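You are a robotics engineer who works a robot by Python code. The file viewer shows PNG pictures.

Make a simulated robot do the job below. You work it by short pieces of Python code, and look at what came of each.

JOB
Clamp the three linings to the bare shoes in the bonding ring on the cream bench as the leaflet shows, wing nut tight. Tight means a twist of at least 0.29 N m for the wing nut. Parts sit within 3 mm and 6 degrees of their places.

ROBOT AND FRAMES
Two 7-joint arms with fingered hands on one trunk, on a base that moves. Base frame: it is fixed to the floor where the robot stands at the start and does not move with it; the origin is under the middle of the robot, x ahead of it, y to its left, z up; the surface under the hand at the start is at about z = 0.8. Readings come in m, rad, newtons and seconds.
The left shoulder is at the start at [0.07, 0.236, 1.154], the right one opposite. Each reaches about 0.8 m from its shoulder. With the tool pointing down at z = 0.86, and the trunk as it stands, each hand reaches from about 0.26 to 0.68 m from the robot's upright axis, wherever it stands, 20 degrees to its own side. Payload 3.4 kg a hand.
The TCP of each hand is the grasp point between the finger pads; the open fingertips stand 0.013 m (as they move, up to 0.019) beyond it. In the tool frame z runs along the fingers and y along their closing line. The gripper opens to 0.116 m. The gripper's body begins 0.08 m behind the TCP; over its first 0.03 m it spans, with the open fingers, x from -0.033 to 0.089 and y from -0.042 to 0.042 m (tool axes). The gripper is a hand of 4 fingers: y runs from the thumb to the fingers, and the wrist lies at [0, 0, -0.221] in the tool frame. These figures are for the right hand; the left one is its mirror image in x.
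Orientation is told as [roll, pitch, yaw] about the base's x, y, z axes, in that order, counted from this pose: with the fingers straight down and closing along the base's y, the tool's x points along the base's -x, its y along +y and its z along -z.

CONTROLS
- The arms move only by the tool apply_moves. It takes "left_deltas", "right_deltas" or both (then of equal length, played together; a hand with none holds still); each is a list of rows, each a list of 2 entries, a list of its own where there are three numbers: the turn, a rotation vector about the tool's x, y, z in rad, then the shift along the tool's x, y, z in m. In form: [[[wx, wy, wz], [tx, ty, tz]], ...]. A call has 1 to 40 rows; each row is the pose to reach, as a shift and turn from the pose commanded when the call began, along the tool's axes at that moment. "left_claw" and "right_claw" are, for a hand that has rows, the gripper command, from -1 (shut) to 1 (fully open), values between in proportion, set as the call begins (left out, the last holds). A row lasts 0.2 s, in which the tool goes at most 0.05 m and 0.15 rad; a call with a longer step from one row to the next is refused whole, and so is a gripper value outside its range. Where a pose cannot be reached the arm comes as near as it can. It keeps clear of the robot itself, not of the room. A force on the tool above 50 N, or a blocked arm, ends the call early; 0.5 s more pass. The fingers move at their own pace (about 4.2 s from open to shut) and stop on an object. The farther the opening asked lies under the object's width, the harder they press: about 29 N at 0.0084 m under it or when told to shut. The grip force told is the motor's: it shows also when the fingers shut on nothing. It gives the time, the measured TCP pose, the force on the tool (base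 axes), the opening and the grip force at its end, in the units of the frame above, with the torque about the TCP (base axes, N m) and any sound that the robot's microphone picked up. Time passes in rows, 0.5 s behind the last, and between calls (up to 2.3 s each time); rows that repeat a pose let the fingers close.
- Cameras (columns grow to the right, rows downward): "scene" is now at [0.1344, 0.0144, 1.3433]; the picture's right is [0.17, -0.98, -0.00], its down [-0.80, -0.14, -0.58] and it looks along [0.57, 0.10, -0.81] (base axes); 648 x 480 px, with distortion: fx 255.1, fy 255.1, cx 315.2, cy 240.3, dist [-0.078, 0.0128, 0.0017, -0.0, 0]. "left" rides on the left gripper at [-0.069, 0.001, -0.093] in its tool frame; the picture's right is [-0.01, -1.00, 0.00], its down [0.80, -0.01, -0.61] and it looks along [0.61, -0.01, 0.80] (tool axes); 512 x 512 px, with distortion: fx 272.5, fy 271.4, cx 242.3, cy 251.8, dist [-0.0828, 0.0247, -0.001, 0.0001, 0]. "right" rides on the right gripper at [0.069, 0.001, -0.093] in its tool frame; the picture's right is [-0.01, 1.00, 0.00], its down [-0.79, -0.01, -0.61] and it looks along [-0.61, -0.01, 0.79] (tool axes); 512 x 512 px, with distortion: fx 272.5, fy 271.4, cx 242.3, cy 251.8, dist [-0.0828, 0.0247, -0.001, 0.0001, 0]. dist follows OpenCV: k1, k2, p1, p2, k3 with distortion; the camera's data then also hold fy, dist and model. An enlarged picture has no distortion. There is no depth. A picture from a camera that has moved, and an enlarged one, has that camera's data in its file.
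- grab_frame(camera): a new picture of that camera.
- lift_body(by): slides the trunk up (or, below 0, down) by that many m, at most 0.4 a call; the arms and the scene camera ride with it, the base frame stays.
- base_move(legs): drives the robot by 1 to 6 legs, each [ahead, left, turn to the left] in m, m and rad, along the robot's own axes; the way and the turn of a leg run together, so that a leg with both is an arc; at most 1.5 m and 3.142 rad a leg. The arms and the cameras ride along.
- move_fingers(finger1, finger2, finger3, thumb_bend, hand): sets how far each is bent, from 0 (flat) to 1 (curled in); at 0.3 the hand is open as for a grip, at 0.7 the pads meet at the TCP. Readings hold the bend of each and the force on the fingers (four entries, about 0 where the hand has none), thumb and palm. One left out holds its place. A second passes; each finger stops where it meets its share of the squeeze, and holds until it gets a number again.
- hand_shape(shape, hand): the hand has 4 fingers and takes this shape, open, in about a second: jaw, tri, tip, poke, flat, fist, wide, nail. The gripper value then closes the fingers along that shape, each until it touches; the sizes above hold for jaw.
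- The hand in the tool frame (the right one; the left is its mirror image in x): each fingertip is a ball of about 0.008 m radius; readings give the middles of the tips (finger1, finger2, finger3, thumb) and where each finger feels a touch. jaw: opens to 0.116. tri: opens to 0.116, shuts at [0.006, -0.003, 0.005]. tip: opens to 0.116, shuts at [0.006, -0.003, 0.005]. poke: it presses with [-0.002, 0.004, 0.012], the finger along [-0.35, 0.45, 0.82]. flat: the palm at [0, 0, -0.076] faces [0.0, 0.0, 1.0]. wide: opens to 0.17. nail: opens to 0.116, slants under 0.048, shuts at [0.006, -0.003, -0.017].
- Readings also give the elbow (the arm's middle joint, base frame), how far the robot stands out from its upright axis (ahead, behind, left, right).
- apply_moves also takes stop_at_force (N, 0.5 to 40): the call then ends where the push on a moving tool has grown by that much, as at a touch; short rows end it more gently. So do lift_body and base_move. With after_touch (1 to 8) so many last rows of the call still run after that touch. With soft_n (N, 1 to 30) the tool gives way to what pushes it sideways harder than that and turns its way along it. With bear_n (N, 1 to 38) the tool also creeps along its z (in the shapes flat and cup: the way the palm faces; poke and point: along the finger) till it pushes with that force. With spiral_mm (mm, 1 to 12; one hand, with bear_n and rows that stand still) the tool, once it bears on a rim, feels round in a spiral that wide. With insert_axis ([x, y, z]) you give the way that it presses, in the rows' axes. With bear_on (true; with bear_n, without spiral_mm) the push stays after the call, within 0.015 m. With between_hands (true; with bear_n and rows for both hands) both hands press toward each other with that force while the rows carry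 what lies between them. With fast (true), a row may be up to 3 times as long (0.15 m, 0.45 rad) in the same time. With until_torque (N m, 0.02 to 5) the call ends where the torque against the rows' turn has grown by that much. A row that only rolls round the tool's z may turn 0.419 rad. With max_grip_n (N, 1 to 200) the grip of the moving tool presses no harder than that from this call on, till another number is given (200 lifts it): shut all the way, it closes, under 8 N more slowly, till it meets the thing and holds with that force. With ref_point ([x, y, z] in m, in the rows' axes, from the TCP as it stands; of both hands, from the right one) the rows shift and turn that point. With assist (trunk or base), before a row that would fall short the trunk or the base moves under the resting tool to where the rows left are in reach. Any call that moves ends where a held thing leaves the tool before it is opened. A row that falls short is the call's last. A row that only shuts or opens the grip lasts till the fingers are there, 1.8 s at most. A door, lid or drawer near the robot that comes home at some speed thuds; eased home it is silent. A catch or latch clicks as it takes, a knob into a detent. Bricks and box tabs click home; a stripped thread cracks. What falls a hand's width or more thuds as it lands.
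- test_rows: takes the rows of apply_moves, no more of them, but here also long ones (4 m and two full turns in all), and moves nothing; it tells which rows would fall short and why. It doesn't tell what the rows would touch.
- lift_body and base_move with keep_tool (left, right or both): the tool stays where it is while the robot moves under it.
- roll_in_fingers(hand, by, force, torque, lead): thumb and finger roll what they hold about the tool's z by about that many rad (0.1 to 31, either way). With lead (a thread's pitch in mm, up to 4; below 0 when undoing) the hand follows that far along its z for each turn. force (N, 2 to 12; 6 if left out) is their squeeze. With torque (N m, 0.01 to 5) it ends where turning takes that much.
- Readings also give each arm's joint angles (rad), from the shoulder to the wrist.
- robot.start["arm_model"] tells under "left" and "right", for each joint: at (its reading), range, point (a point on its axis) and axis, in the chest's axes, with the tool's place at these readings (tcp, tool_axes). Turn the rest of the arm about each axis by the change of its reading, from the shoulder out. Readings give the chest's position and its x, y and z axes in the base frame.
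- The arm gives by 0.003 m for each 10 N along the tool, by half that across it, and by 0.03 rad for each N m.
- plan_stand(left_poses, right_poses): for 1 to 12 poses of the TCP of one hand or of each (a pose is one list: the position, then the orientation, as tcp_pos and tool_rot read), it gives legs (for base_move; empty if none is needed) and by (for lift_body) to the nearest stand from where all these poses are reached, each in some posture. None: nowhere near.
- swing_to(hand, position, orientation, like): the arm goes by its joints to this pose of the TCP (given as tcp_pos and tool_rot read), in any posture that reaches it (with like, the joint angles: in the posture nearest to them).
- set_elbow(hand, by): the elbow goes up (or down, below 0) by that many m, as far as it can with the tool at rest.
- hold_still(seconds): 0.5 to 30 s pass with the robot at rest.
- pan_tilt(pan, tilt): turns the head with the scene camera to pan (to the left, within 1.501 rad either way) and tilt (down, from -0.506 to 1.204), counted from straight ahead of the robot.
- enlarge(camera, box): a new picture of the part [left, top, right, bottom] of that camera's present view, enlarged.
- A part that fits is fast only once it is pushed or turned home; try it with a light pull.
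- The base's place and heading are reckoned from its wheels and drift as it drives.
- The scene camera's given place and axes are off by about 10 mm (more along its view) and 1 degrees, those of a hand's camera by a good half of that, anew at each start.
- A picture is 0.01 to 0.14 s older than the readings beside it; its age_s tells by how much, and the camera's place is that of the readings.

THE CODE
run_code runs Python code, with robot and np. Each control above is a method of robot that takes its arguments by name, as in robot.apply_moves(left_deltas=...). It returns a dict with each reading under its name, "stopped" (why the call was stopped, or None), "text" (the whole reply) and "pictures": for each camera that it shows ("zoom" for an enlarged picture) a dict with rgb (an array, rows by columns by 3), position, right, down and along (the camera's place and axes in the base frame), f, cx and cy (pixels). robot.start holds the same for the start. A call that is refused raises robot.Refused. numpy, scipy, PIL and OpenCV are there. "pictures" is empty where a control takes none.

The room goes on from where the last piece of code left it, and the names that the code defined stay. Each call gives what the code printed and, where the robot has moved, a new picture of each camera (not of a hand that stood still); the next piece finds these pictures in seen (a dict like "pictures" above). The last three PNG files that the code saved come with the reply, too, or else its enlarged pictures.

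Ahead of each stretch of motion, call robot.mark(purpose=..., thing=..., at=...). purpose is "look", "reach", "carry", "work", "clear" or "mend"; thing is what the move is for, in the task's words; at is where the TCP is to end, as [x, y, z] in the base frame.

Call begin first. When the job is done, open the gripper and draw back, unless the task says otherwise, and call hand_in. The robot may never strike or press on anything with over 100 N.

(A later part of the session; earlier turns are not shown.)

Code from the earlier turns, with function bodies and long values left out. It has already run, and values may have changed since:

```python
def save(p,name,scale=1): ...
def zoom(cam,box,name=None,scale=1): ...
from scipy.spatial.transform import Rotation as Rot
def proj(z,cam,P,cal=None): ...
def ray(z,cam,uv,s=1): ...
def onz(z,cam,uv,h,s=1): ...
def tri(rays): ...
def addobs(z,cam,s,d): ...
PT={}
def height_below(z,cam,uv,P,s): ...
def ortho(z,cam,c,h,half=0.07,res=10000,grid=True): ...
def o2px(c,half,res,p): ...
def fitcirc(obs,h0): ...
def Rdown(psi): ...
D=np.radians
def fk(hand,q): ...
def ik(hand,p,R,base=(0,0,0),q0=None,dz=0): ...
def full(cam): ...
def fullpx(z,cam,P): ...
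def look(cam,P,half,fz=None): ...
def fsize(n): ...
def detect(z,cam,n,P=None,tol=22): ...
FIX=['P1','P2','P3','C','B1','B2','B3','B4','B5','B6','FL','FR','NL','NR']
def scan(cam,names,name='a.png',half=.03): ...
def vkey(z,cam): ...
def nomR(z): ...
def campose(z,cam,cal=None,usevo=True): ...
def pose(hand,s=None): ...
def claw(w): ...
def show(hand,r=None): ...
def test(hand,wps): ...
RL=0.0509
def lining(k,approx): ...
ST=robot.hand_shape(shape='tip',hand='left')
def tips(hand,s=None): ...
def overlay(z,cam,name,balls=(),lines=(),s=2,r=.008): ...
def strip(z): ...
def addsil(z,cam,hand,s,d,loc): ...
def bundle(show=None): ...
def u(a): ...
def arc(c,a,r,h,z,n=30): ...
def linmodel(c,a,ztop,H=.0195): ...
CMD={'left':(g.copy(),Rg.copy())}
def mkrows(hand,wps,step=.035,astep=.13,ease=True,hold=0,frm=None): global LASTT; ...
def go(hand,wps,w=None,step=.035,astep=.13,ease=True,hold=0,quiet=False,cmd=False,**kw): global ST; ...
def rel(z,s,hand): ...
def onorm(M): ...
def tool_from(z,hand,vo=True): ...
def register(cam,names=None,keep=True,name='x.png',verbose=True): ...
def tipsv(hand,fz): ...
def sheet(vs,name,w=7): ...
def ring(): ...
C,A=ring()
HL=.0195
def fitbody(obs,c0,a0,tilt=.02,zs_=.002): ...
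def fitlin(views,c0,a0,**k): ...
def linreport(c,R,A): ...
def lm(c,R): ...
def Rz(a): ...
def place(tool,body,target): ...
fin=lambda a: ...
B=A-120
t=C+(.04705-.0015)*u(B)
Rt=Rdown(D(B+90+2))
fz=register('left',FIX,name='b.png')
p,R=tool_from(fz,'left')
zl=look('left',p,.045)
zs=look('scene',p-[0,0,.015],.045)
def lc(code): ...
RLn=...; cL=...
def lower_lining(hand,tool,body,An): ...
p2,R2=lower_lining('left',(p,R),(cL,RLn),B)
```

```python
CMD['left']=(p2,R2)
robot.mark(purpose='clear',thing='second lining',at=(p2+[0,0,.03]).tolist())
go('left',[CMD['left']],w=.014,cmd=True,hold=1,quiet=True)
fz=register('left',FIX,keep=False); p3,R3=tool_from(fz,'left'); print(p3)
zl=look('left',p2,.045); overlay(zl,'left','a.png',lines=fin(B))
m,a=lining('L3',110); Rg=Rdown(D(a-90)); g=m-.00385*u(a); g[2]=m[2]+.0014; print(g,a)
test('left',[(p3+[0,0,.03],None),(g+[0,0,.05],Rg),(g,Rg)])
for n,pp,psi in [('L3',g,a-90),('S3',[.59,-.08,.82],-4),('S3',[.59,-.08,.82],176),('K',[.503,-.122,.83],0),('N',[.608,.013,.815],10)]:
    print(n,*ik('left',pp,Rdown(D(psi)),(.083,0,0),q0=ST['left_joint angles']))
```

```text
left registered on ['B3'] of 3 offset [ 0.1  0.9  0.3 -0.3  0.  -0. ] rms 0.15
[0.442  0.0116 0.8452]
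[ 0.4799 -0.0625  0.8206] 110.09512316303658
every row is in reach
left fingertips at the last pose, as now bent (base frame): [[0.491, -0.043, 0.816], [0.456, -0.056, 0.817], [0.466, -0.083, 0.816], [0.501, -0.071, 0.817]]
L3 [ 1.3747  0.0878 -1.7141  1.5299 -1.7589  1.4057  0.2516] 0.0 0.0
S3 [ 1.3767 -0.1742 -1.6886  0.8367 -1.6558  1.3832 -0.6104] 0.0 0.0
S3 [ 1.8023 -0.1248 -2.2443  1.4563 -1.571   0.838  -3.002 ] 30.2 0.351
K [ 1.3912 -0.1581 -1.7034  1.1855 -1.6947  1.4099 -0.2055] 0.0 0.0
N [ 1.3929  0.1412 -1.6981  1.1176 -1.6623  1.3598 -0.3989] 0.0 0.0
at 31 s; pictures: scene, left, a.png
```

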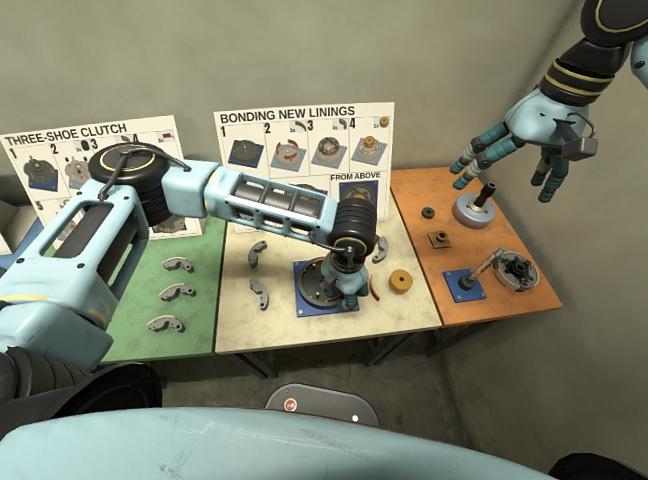

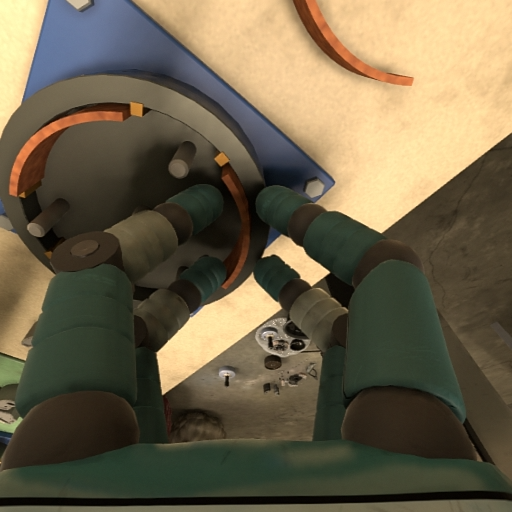

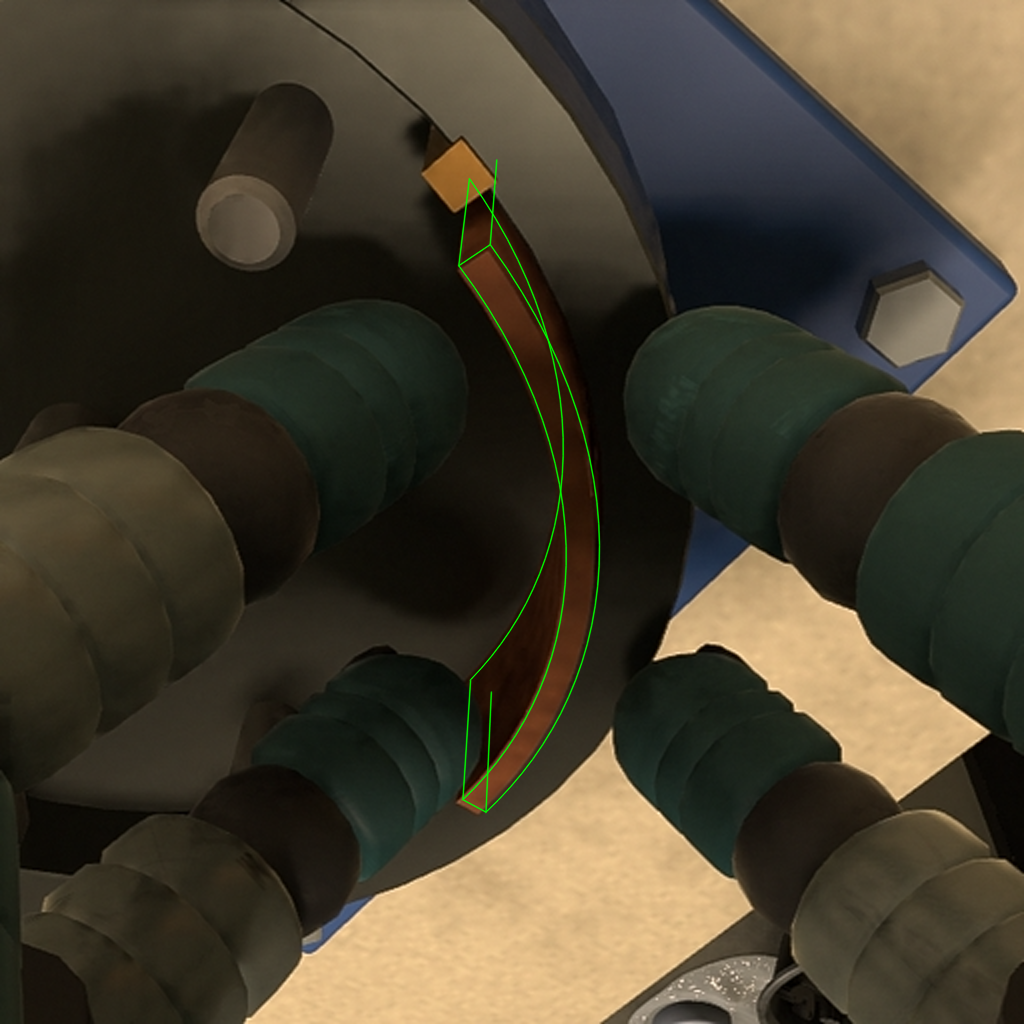

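```python
CMD['left']=(p3,R3)
robot.mark(purpose='reach',thing='third lining',at=g.tolist())
go('left',[(p3+[0,0,.025],None,.02),(g+[-.008,.015,.048],Rg),(g+[0,0,.023],Rg,.02)],cmd=True,w=.016)
fz=register('left',keep=False); p,R=tool_from(fz,'left'); print(p)
zl=look('left',m,.045); overlay(zl,'left','a.png',lines=linmodel(m-RL*u(a),a,m[2]))
zk=look('left',PT['K']-[0,0,.015],.04); save(zk,'b.png',2)
```

```text
t 33.7 stopped: None
  tcp_pos [0.4804, -0.0624, 0.8428]
  tool_rot [0.0, 0.0, 0.349]
  contact_force [-0.3, 1.1, -0.9]
  wrist_torque [0.01, 0.03, 0.03]
  opening 0.0153
  grasp_force 0.1
  finger forces [0.1, 0.1, 0.1, 0.1, 0.0, 0.0]
  fingertips [[-0.0184, 0.0159, 0.0047], [0.0182, 0.0166, 0.0046], [0.0197, -0.0165, 0.0049], [-0.0186, -0.0165, 0.0046]]
  joint angles [1.428, 0.105, -1.698, 1.581, -1.721, 1.429, 0.276]
  > left joints allow a turn about the tool's z of: [3.142, -2.793]
  err mm [ 0.5  0.1 -0.8]
left registered on ['B2', 'B3'] of 2 offset [-0.9 -0.3  0.7  0.4  0.1 -0.5] rms 1.07
[ 0.4801 -0.0621  0.8448]
at 34 s; pictures: scene, left, a.png, b.png
```

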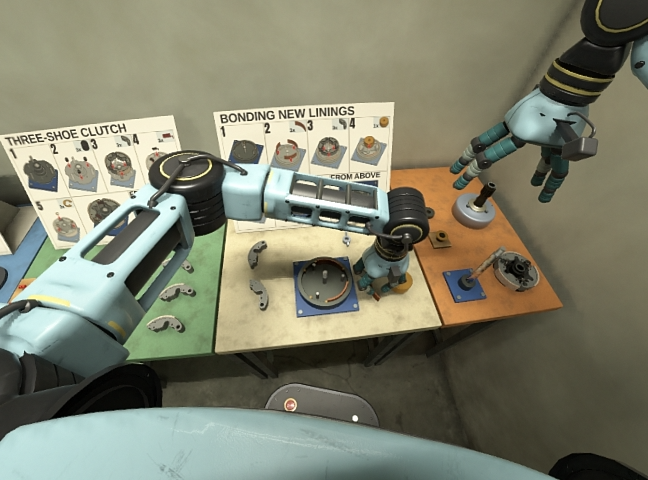

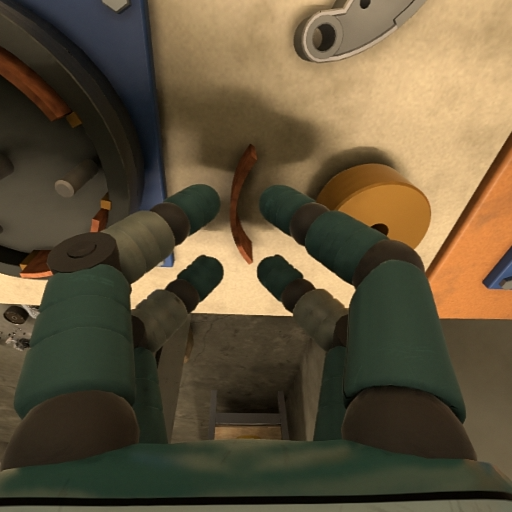

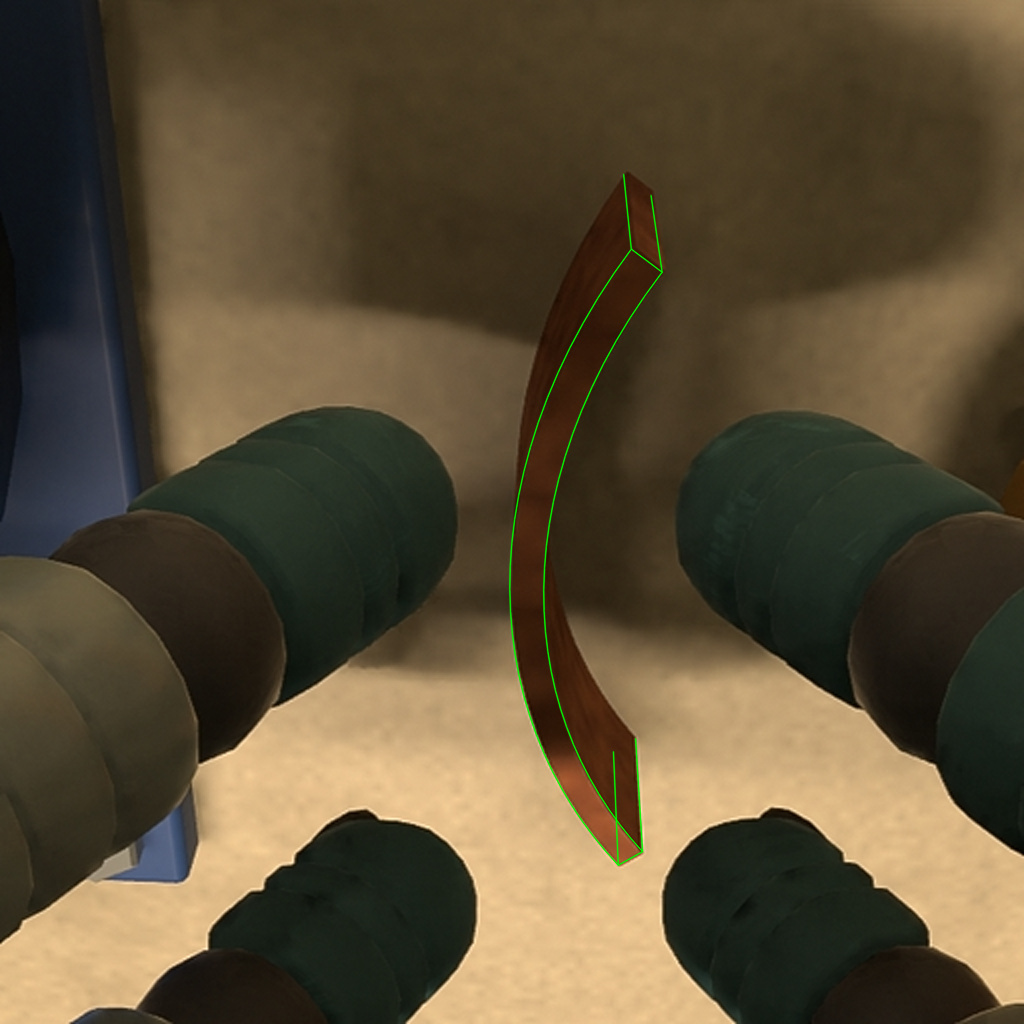

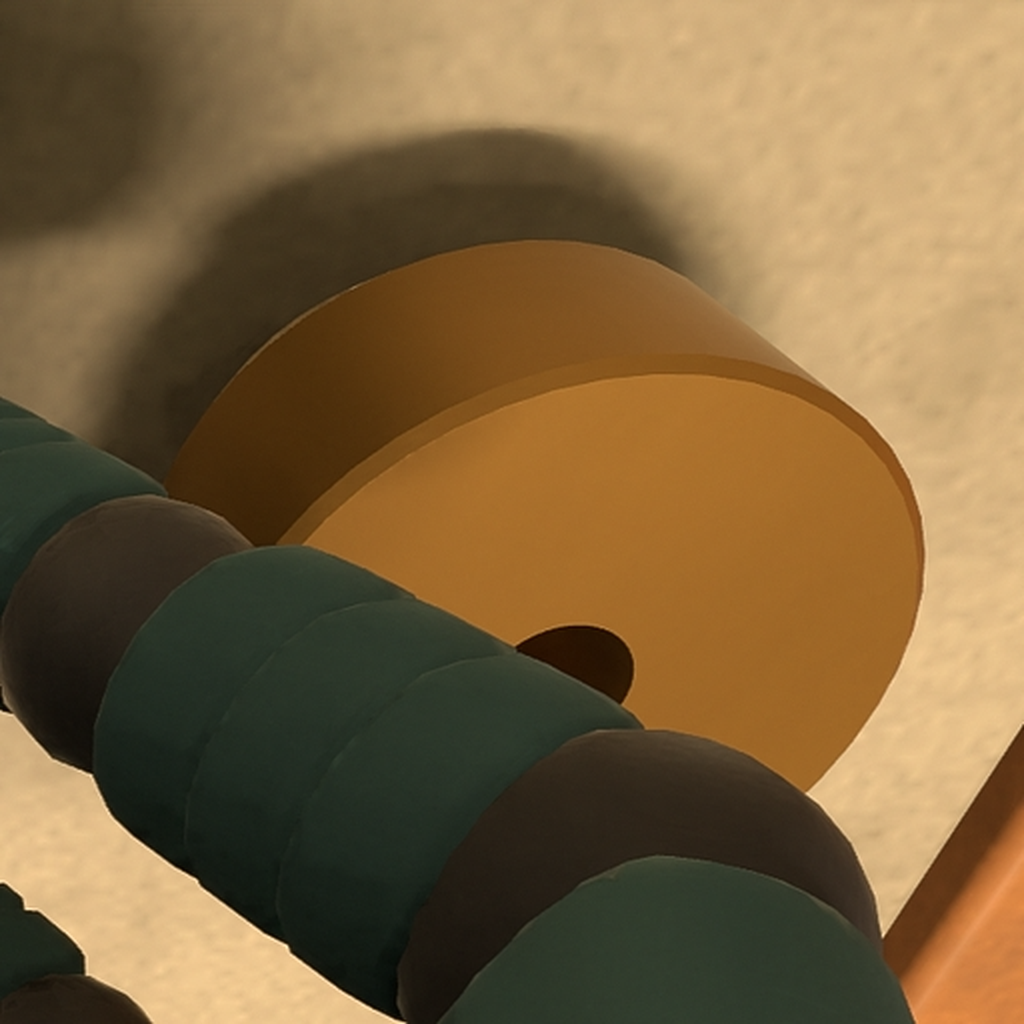

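```python
CMD['left']=(p,R)
go('left',[(g+[0,0,.014],Rg),(g,Rg)],step=.008,cmd=True,stop_at_force=4,ease=False,quiet=True)
print(ST['stopped'],ST['left_tcp_pos'],ST['left_finger forces'])
if not ST['stopped']:
    go('left',[CMD['left']],w=0,cmd=True,hold=2,max_grip_n=10)
fz=register('left',keep=False); p,R=tool_from(fz,'left'); print(p,ST.get('left_touch'))
zl=look('left',m,.045); overlay(zl,'left','a.png',lines=linmodel(m-RL*u(a),a,m[2]));
```

```text
None [0.4792, -0.063, 0.8213] [0.1, 0.0, 0.0, 0.0, 0.0, 0.0]
t 36.3 stopped: None
  tcp_pos [0.4791, -0.0628, 0.8212]
  tool_rot [-0.002, 0.0, 0.349]
  contact_force [0.8, -0.2, 0.8]
  wrist_torque [-0.01, 0.03, 0.0]
  opening 0.0
  grasp_force 10.0
  finger forces [8.4, 7.3, 6.9, 0.0, 8.4, 0.1]
  fingertips [[-0.0183, 0.0069, 0.0051], [0.0187, 0.0069, 0.0043], [0.0185, -0.0071, 0.0042], [-0.0174, -0.0072, 0.0039]]
  joint angles [1.389, 0.093, -1.731, 1.553, -1.756, 1.389, 0.271]
  > left joints allow a turn about the tool's z of: [3.142, -2.793]
  err mm [-0.8 -0.3  0.6]
left registered on ['B2', 'B3'] of 2 offset [-0.3  0.6  0.4  0.5  0.5 -0.8] rms 1.36
[ 0.479  -0.0628  0.8203] [[-0.0166, 0.002, 0.0046], [0.017, 0.002, 0.0033], [0.0213, -0.0031, 0.0039], [-0.02, -0.0023, 0.0035]]
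at 36 s; pictures: scene, left, a.png
```

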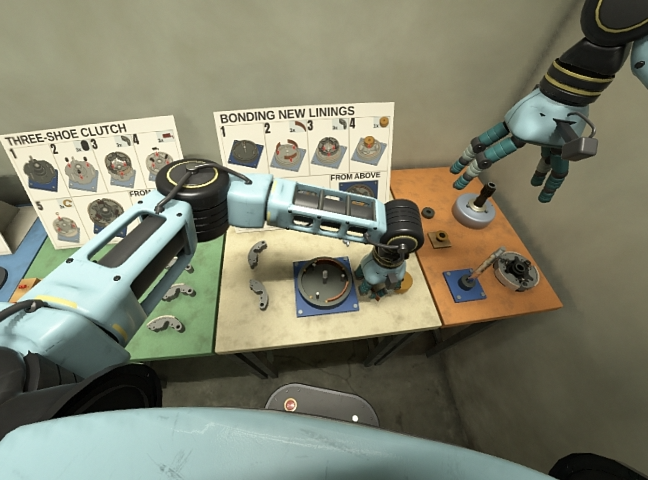

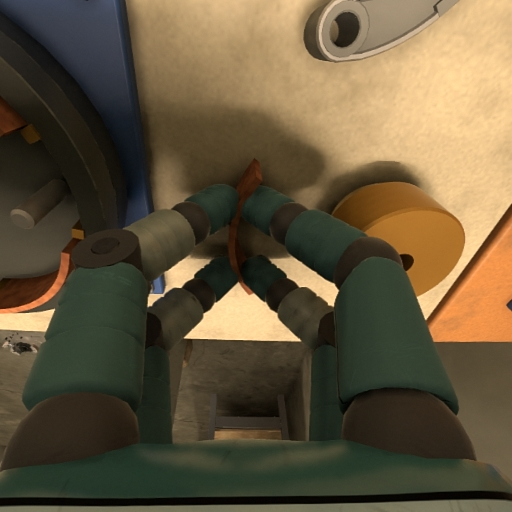

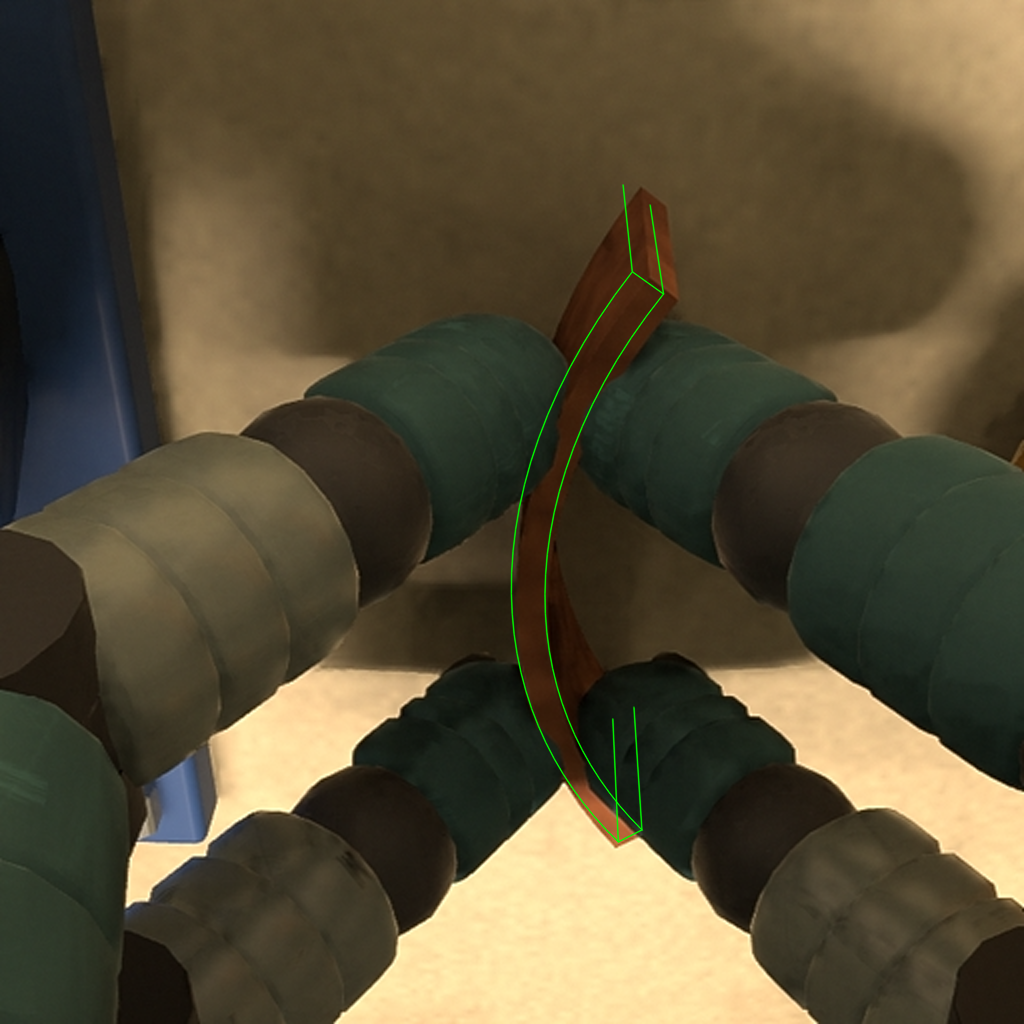

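```python
CMD['left']=(p,R); Cc=A+120
t=C+(.04705-.001)*u(Cc); t[2]=.858; Rt=Rdown(D(Cc-90+1.8))
robot.mark(purpose='carry',thing='third lining',at=[t[0],t[1],.845])
go('left',[(p+[0,0,.035],R,.025),(p+[-.006,.04,.083],R),(t+[0.002,-0.008,.045],Rt),(t+[0,0,.02],Rt,.025),(t,Rt,.015)],cmd=True)
fz=register('left',FIX,name='b.png'); p,R=tool_from(fz,'left'); print(p)
zl=look('left',p,.045); save(zl,'a.png',2)
fs=register('scene',keep=False); zs=look('scene',p-[0,0,.015],.045); save(zs,'c.png',2)
```

```text
t 39.0 stopped: None
  tcp_pos [0.4511, 0.0917, 0.8595]
  tool_rot [0.004, -0.001, 0.435]
  contact_force [0.3, -0.1, -0.7]
  wrist_torque [-0.03, -0.01, -0.01]
  opening 0.0
  grasp_force 10.0
  finger forces [9.2, 8.3, 7.9, 0.1, 9.6, 0.0]
  fingertips [[-0.0183, 0.0069, 0.0051], [0.0187, 0.0069, 0.0043], [0.0185, -0.0071, 0.0042], [-0.0174, -0.0072, 0.0039]]
  joint angles [1.468, 0.679, -1.714, 2.101, -1.749, 1.438, 0.307]
  > left joints allow a turn about the tool's z of: [3.316, -2.967]
  err mm [-1.3 -0.4  1.5]
left registered on ['P2', 'B1', 'B3', 'B6', 'FL', 'FR'] of 7 offset [-0.3  0.1  0.2  0.2  0.3  0.2] rms 0.45
[0.4527 0.0922 0.8585]
scene registered on ['P2', 'P3', 'B2', 'B4', 'B5', 'FR', 'NL', 'NR', 'S1a', 'S1b', 'S1c', 'S2a', 'S2b', 'S2c', 'S3a', 'S3b', 'S3c'] of 17 offset [-0.1 -0.1  0.1 -0.2  0.2 -0.1] rms 0.13
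at 39 s; pictures: scene, left, b.png, a.png, c.png
```

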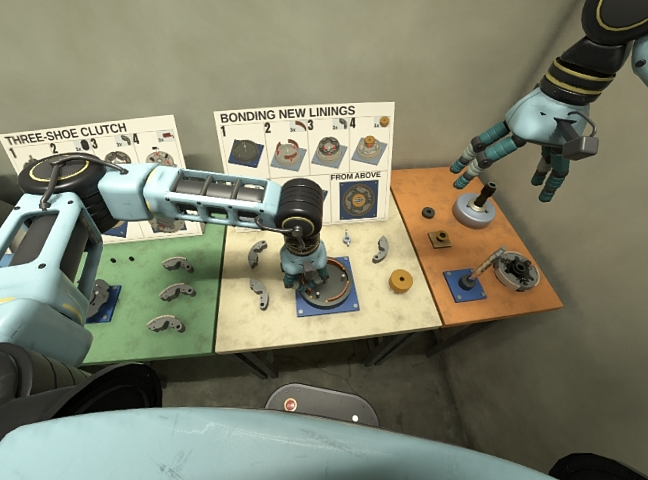

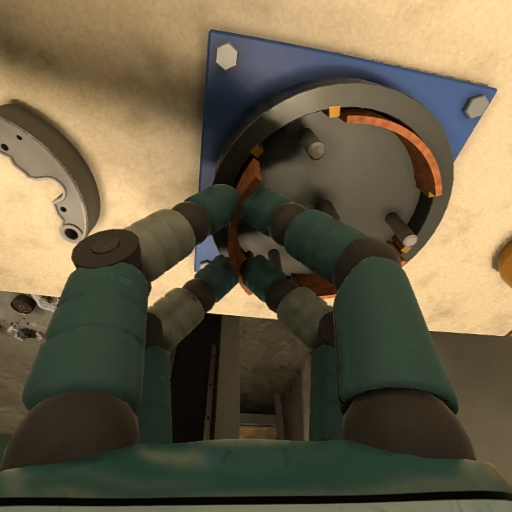

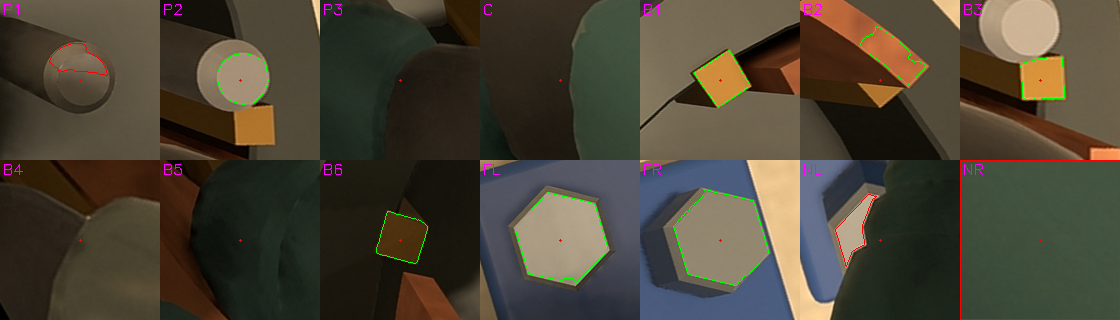

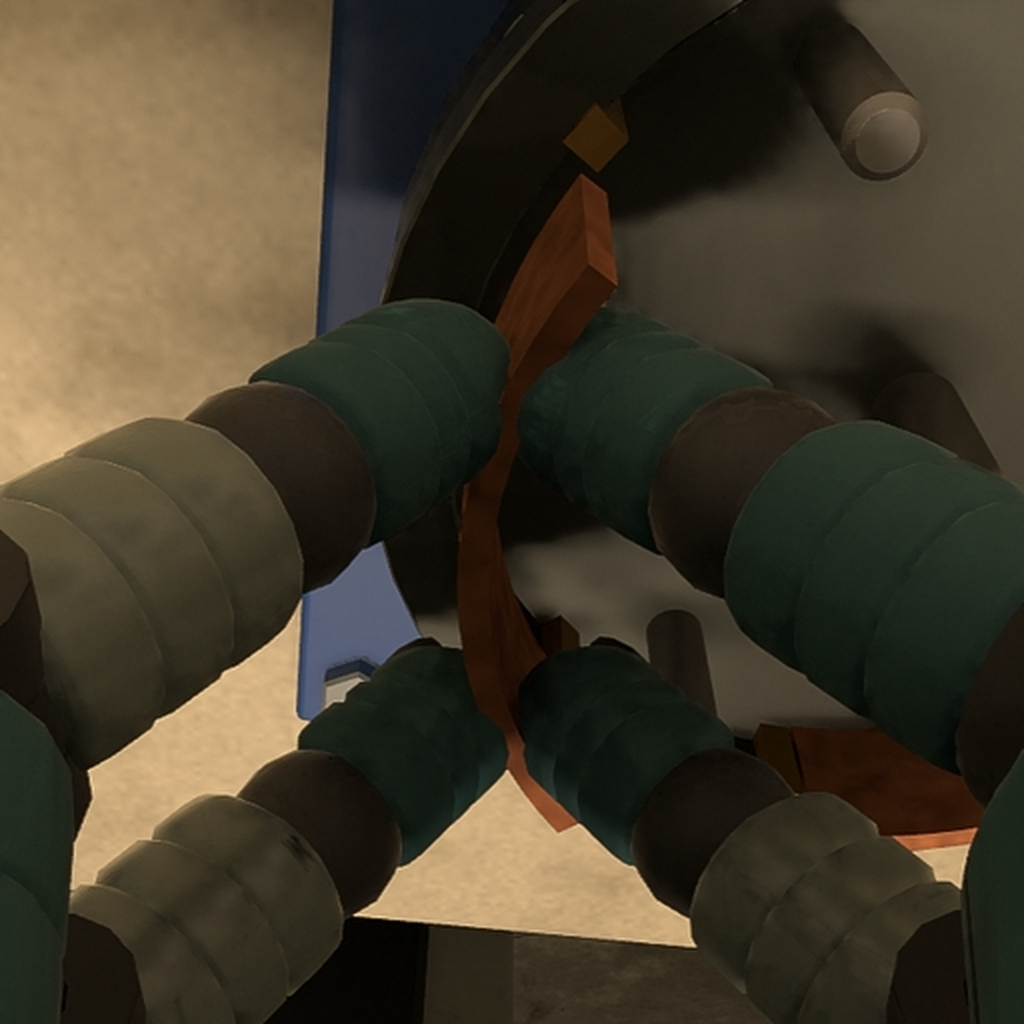

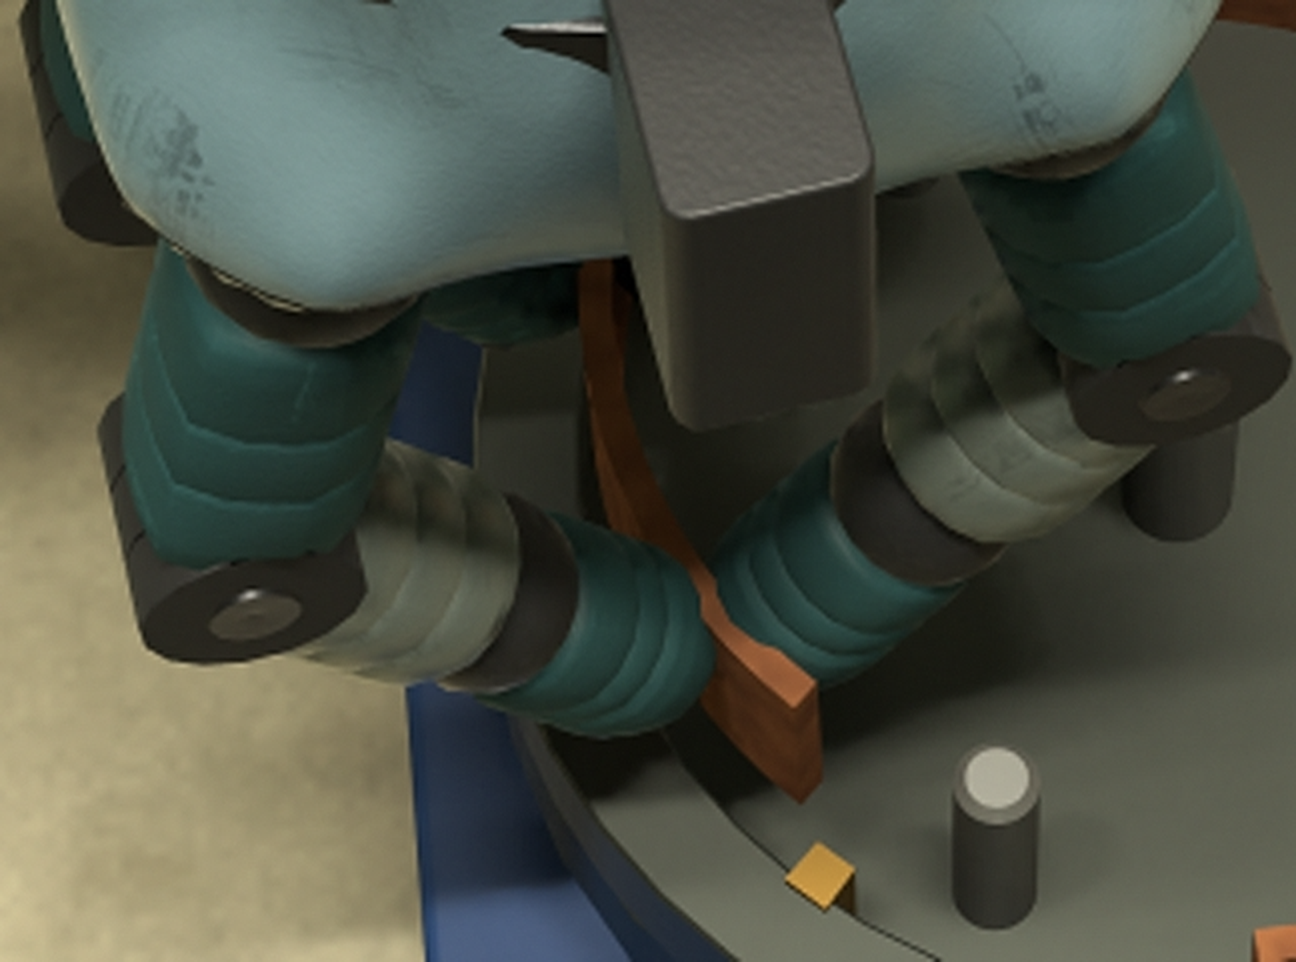

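```python
cL,RLn=fitlin([(zl,'left',{'-ot':(587,263),'-it':(618,287),'-ob':(582,173),'-ib':(607,193),'+ot':(560,832)}),(zs,'scene',{'+ot':(796,709),'+it':(818,684),'+ob':(801,803),'+ib':(822,778)})],[C[0],C[1],p[2]-.001],Cc)
linreport(cL,RLn,Cc)
overlay(zs,'scene','c.png',lines=lm(cL,RLn))
if np.linalg.norm((cL-C)[:2])<.003 and Rot.from_matrix(RLn@Rz(-Cc)).magnitude()<D(2.5):
    p2,R2=lower_lining('left',(p,R),(cL,RLn),Cc)
```

```text
fit rms 0.66 offset mm [ 2.39 -0.5   0.89] rot deg [-0.32 -0.45  0.8 ]
-36.2 top R 52.47 tang -1.70 z 0.8582 | bottom R 52.40 tang -1.87 z 0.8387
0 top R 51.01 tang -1.29 z 0.8580 | bottom R 50.85 tang -1.40 z 0.8385
36.2 top R 50.08 tang -0.06 z 0.8579 | bottom R 49.89 tang -0.04 z 0.8384
t 40.4 stopped: None
  tcp_pos [0.4501, 0.0927, 0.8468]
  tool_rot [0.015, 0.006, 0.426]
  contact_force [0.3, -1.7, 0.2]
  wrist_torque [-0.04, 0.0, -0.05]
  opening 0.0
  grasp_force 10.0
  finger forces [9.1, 8.2, 8.4, 0.0, 10.1, 0.0]
  fingertips [[-0.0183, 0.0069, 0.0051], [0.0187, 0.0069, 0.0043], [0.0185, -0.0071, 0.0042], [-0.0174, -0.0072, 0.0039]]
  joint angles [1.447, 0.672, -1.731, 2.089, -1.768, 1.428, 0.297]
  > left joints allow a turn about the tool's z of: [3.316, -2.793]
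  err mm [-0.6 -0.8  0.4]
left registered on ['P2', 'B1', 'B3', 'B6', 'FL'] of 7 offset [ 0.2  0.8  0.5  0.2 -0.  -0.3] rms 0.61
[0.4508 0.0933 0.8465]
-36.2 top R 52.82 tang 0.35 z 0.8460 | bottom R 52.83 tang 0.40 z 0.8265
0 top R 52.76 tang 0.10 z 0.8460 | bottom R 52.80 tang 0.14 z 0.8265
36.2 top R 52.56 tang -0.07 z 0.8461 | bottom R 52.62 tang -0.07 z 0.8266
at 40 s; pictures: scene, left, c.png, a.png
```

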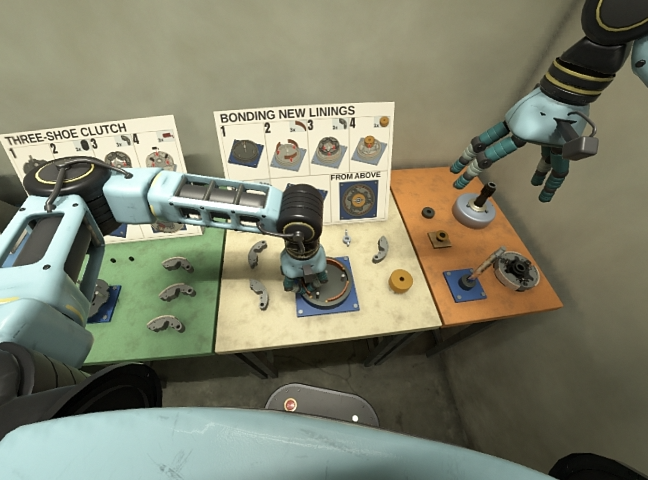

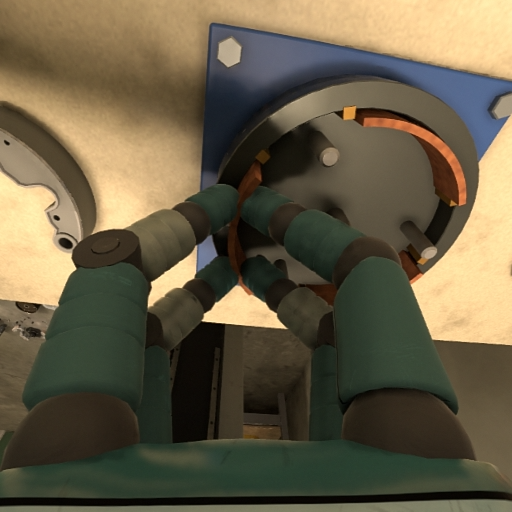

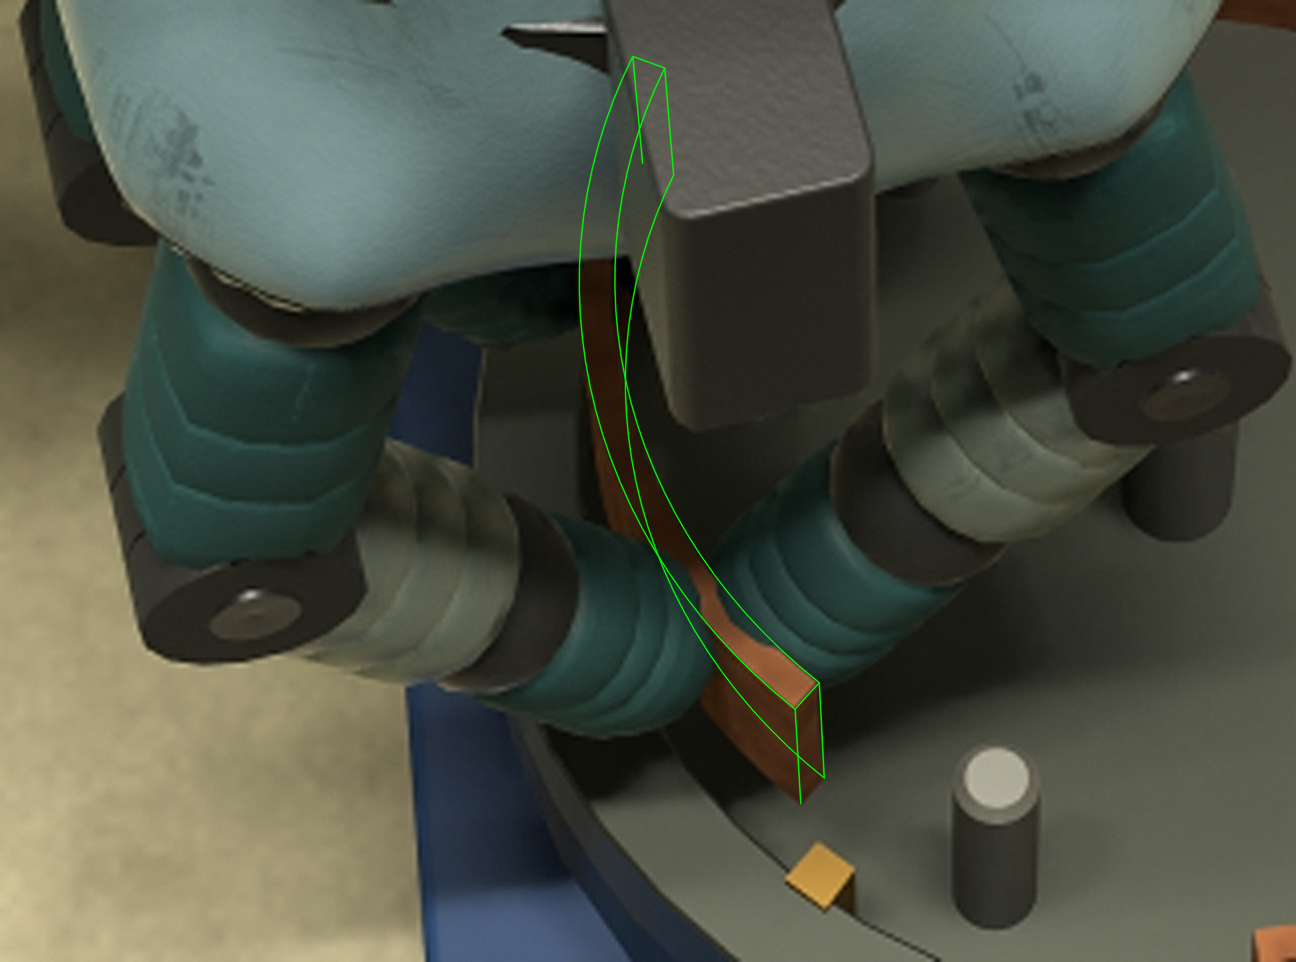

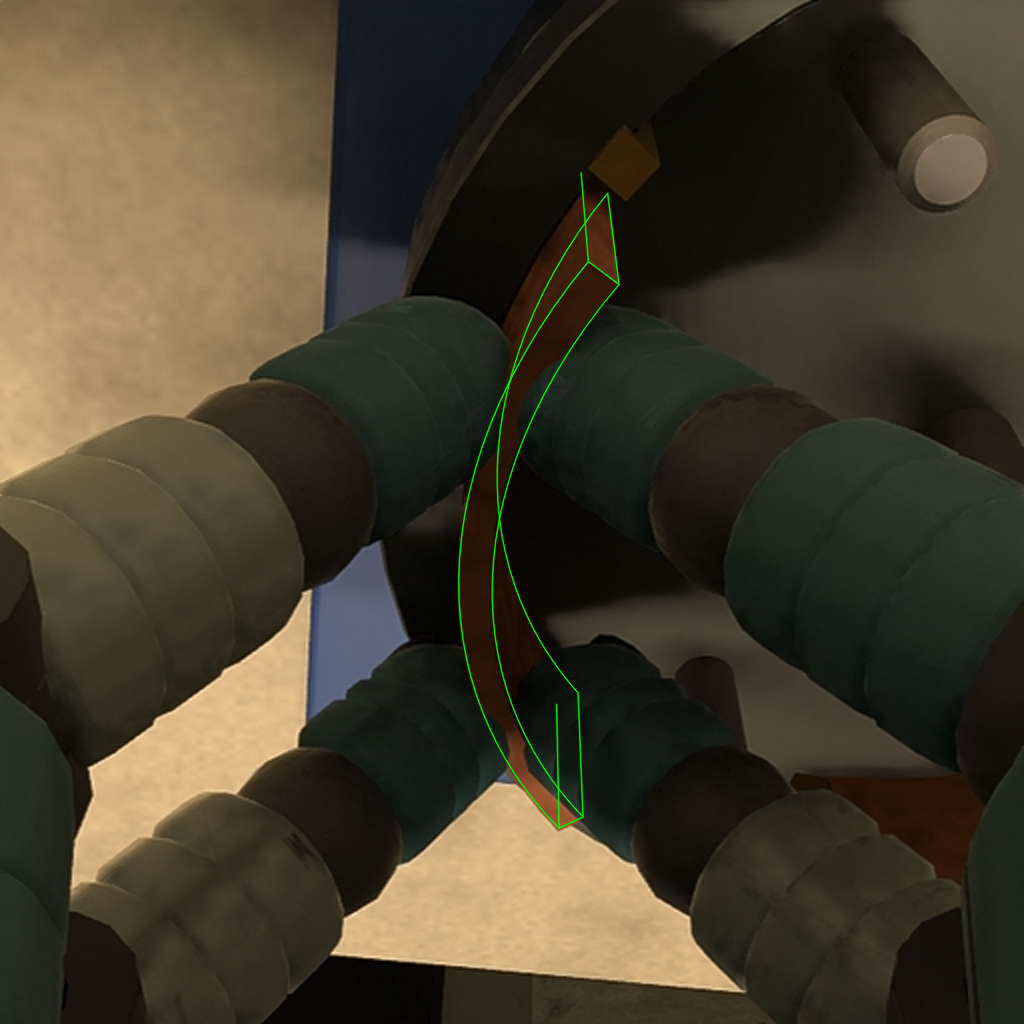

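```python
CMD['left']=(p2,R2)
robot.mark(purpose='clear',thing='third lining',at=(p2+[0,0,.03]).tolist())
go('left',[CMD['left']],w=.014,cmd=True,hold=0,quiet=True); print(ST['left_opening'],ST['time'])
fz=register('left',FIX,keep=False); p3,R3=tool_from(fz,'left'); print(p3)
zl=look('left',p2,.045); overlay(zl,'left','a.png',lines=fin(Cc))
px=np.array([(585,155),(620,162),(650,187),(664,225),(658,262),(640,290),(575,328),(572,372),(535,441),(460,440),(432,452),(414,480),(413,515),(432,548),(505,572),(540,602),(556,690),(543,720),(585,785),(557,835),(538,832),(513,862),(528,895),(492,937),(462,922),(420,868),(385,812),(355,752),(333,690),(319,625),(316,560),(322,495),(338,432),(366,370),(400,315),(445,255),(495,207),(545,168),(585,155)],float)
def c2l(q):
    q=np.atleast_2d(q); w=np.c_[-(q[:,1]-230),-(q[:,0]-587),np.zeros(len(q))]/1e4
    return w@Rz(np.degrees(np.arctan2(-(587-414),768-230)))
OUT=c2l(px)
def shoepose(k):
    d=PT[k+'e']-PT[k+'c']; return PT[k+'e'].copy(),Rz(np.degrees(np.arctan2(d[1],d[0])))
for k in('S1','S2','S3'):
    e,Rs=shoepose(k); print(k,e,np.degrees(np.arctan2(Rs[1,0],Rs[0,0])),[np.round(Rs.T@(PT[k+h]-e)*1000,2) for h in 'abc'])
HOLE={h:np.mean([shoepose(k)[1].T@(PT[k+h]-shoepose(k)[0]) for k in('S1','S2','S3')],0) for h in 'eabc'}
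x_,y_=OUT[:,0],OUT[:,1]; cr=x_[:-1]*y_[1:]-x_[1:]*y_[:-1]; Ar=cr.sum()/2; com=np.array([((x_[:-1]+x_[1:])*cr).sum(),((y_[:-1]+y_[1:])*cr).sum()])/6/(Ar-np.sign(Ar)*53e-6); print('area',Ar*1e6,'com',com)
dense=np.vstack([np.linspace(OUT[i],OUT[i+1],30) for i in range(len(OUT)-1)])
for ang in(14,16,18,20,22):
  for off in(-.032,-.034,-.036):
    q=dense@Rz(ang); res=[]
    for xx in(off+.019,off-.019):
        for sg in(1,-1):
            s=np.abs(q[:,0]-xx)<.008; yy=sg*q[s,1]+np.sqrt(.008**2-(q[s,0]-xx)**2); i=yy.argmax(); res.append((sg*yy[i]*1000,np.degrees(np.arcsin((q[s,0][i]-xx)/.008))))
    res=np.array(res); print(ang,off,'widths',np.round([res[0,0]-res[1,0]-16,res[2,0]-res[3,0]-16],1),'mids',np.round([res[:2,0].mean(),res[2:,0].mean()],1),'angles',np.round(res[:,1]),'com',np.round(np.r_[com,0]@Rz(ang)*1000,1))
```

```text
0.0139 41.4
left registered on ['P2', 'B1', 'B6', 'FL'] of 6 offset [-1.1  1.   0.1 -0.4 -0.2 -0.5] rms 0.36
[0.4506 0.0941 0.8461]
S1 [0.5521 0.2219 0.8189] -17.93715046701184 [array([-15.98,   2.53,  -1.27]), array([-53.2 , -10.36,  -1.33]), array([-56.6 ,  -0.  ,  -1.32])]
S2 [0.3926 0.1762 0.8189] -148.92609850638692 [array([-15.85,   2.57,  -1.3 ]), array([-53.03, -10.35,  -1.32]), array([-56.41,  -0.  ,  -1.29])]
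S3 [ 0.5595 -0.065   0.8189] 158.3029813291907 [array([-15.95,   2.53,  -1.28]), array([-53.13, -10.36,  -1.3 ]), array([-56.51,   0.  ,  -1.31])]
area -1300.5500000000004 com [-0.0338  0.0022]
14 -0.032 widths [21.8 23.7] mids [9.8 9.7] angles [-21.  56.  24. -33.] com [-32.3  10.3   0. ]
14 -0.034 widths [20.9 23.8] mids [11.   8.8] angles [-21.   5.  23. -17.] com [-32.3  10.3   0. ]
14 -0.036 widths [21.2 23.3] mids [11.6  8.1] angles [-21.  20.  24.  -3.] com [-32.3  10.3   0. ]
16 -0.032 widths [22.7 23.1] mids [10.2 11.3] angles [-22.  58.  22. -34.] com [-31.9  11.5   0. ]
16 -0.034 widths [21.3 23.3] mids [11.8 10.5] angles [-23.   5.  21. -18.] com [-31.9  11.5   0. ]
16 -0.036 widths [21.7 22.9] mids [12.4  9.9] angles [-23.  20.  22.  -3.] com [-31.9  11.5   0. ]
18 -0.032 widths [23.7 22.5] mids [10.7 13. ] angles [-24.  59.  20. -32.] com [-31.5  12.6   0. ]
18 -0.034 widths [21.8 22.8] mids [12.5 12.2] angles [-25.   6.  19. -18.] com [-31.5  12.6   0. ]
18 -0.036 widths [22.3 22.4] mids [13.2 11.6] angles [-23.  21.  21.  -4.] com [-31.5  12.6   0. ]
20 -0.032 widths [24.8 22. ] mids [11.1 14.6] angles [-26.  58.  17. -30.] com [-31.1  13.7   0. ]
20 -0.034 widths [22.4 22.3] mids [13.3 13.8] angles [-27.   6.  17. -18.] com [-31.1  13.7   0. ]
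20 -0.036 widths [22.8 21.9] mids [13.9 13.3] angles [-16.  21.  24.  -3.] com [-31.1  13.7   0. ]
22 -0.032 widths [25.8 21.6] mids [11.6 16.3] angles [-29.  56.  16. -29.] com [-30.6  14.7   0. ]
22 -0.034 widths [23.  21.9] mids [14.1 15.5] angles [-25.  63.  19. -17.] com [-30.6  14.7   0. ]
22 -0.036 widths [23.2 21.4] mids [14.7 15. ] angles [-19.  22.  23.  -2.] com [-30.6  14.7   0. ]
at 41 s; pictures: scene, left, a.png
```

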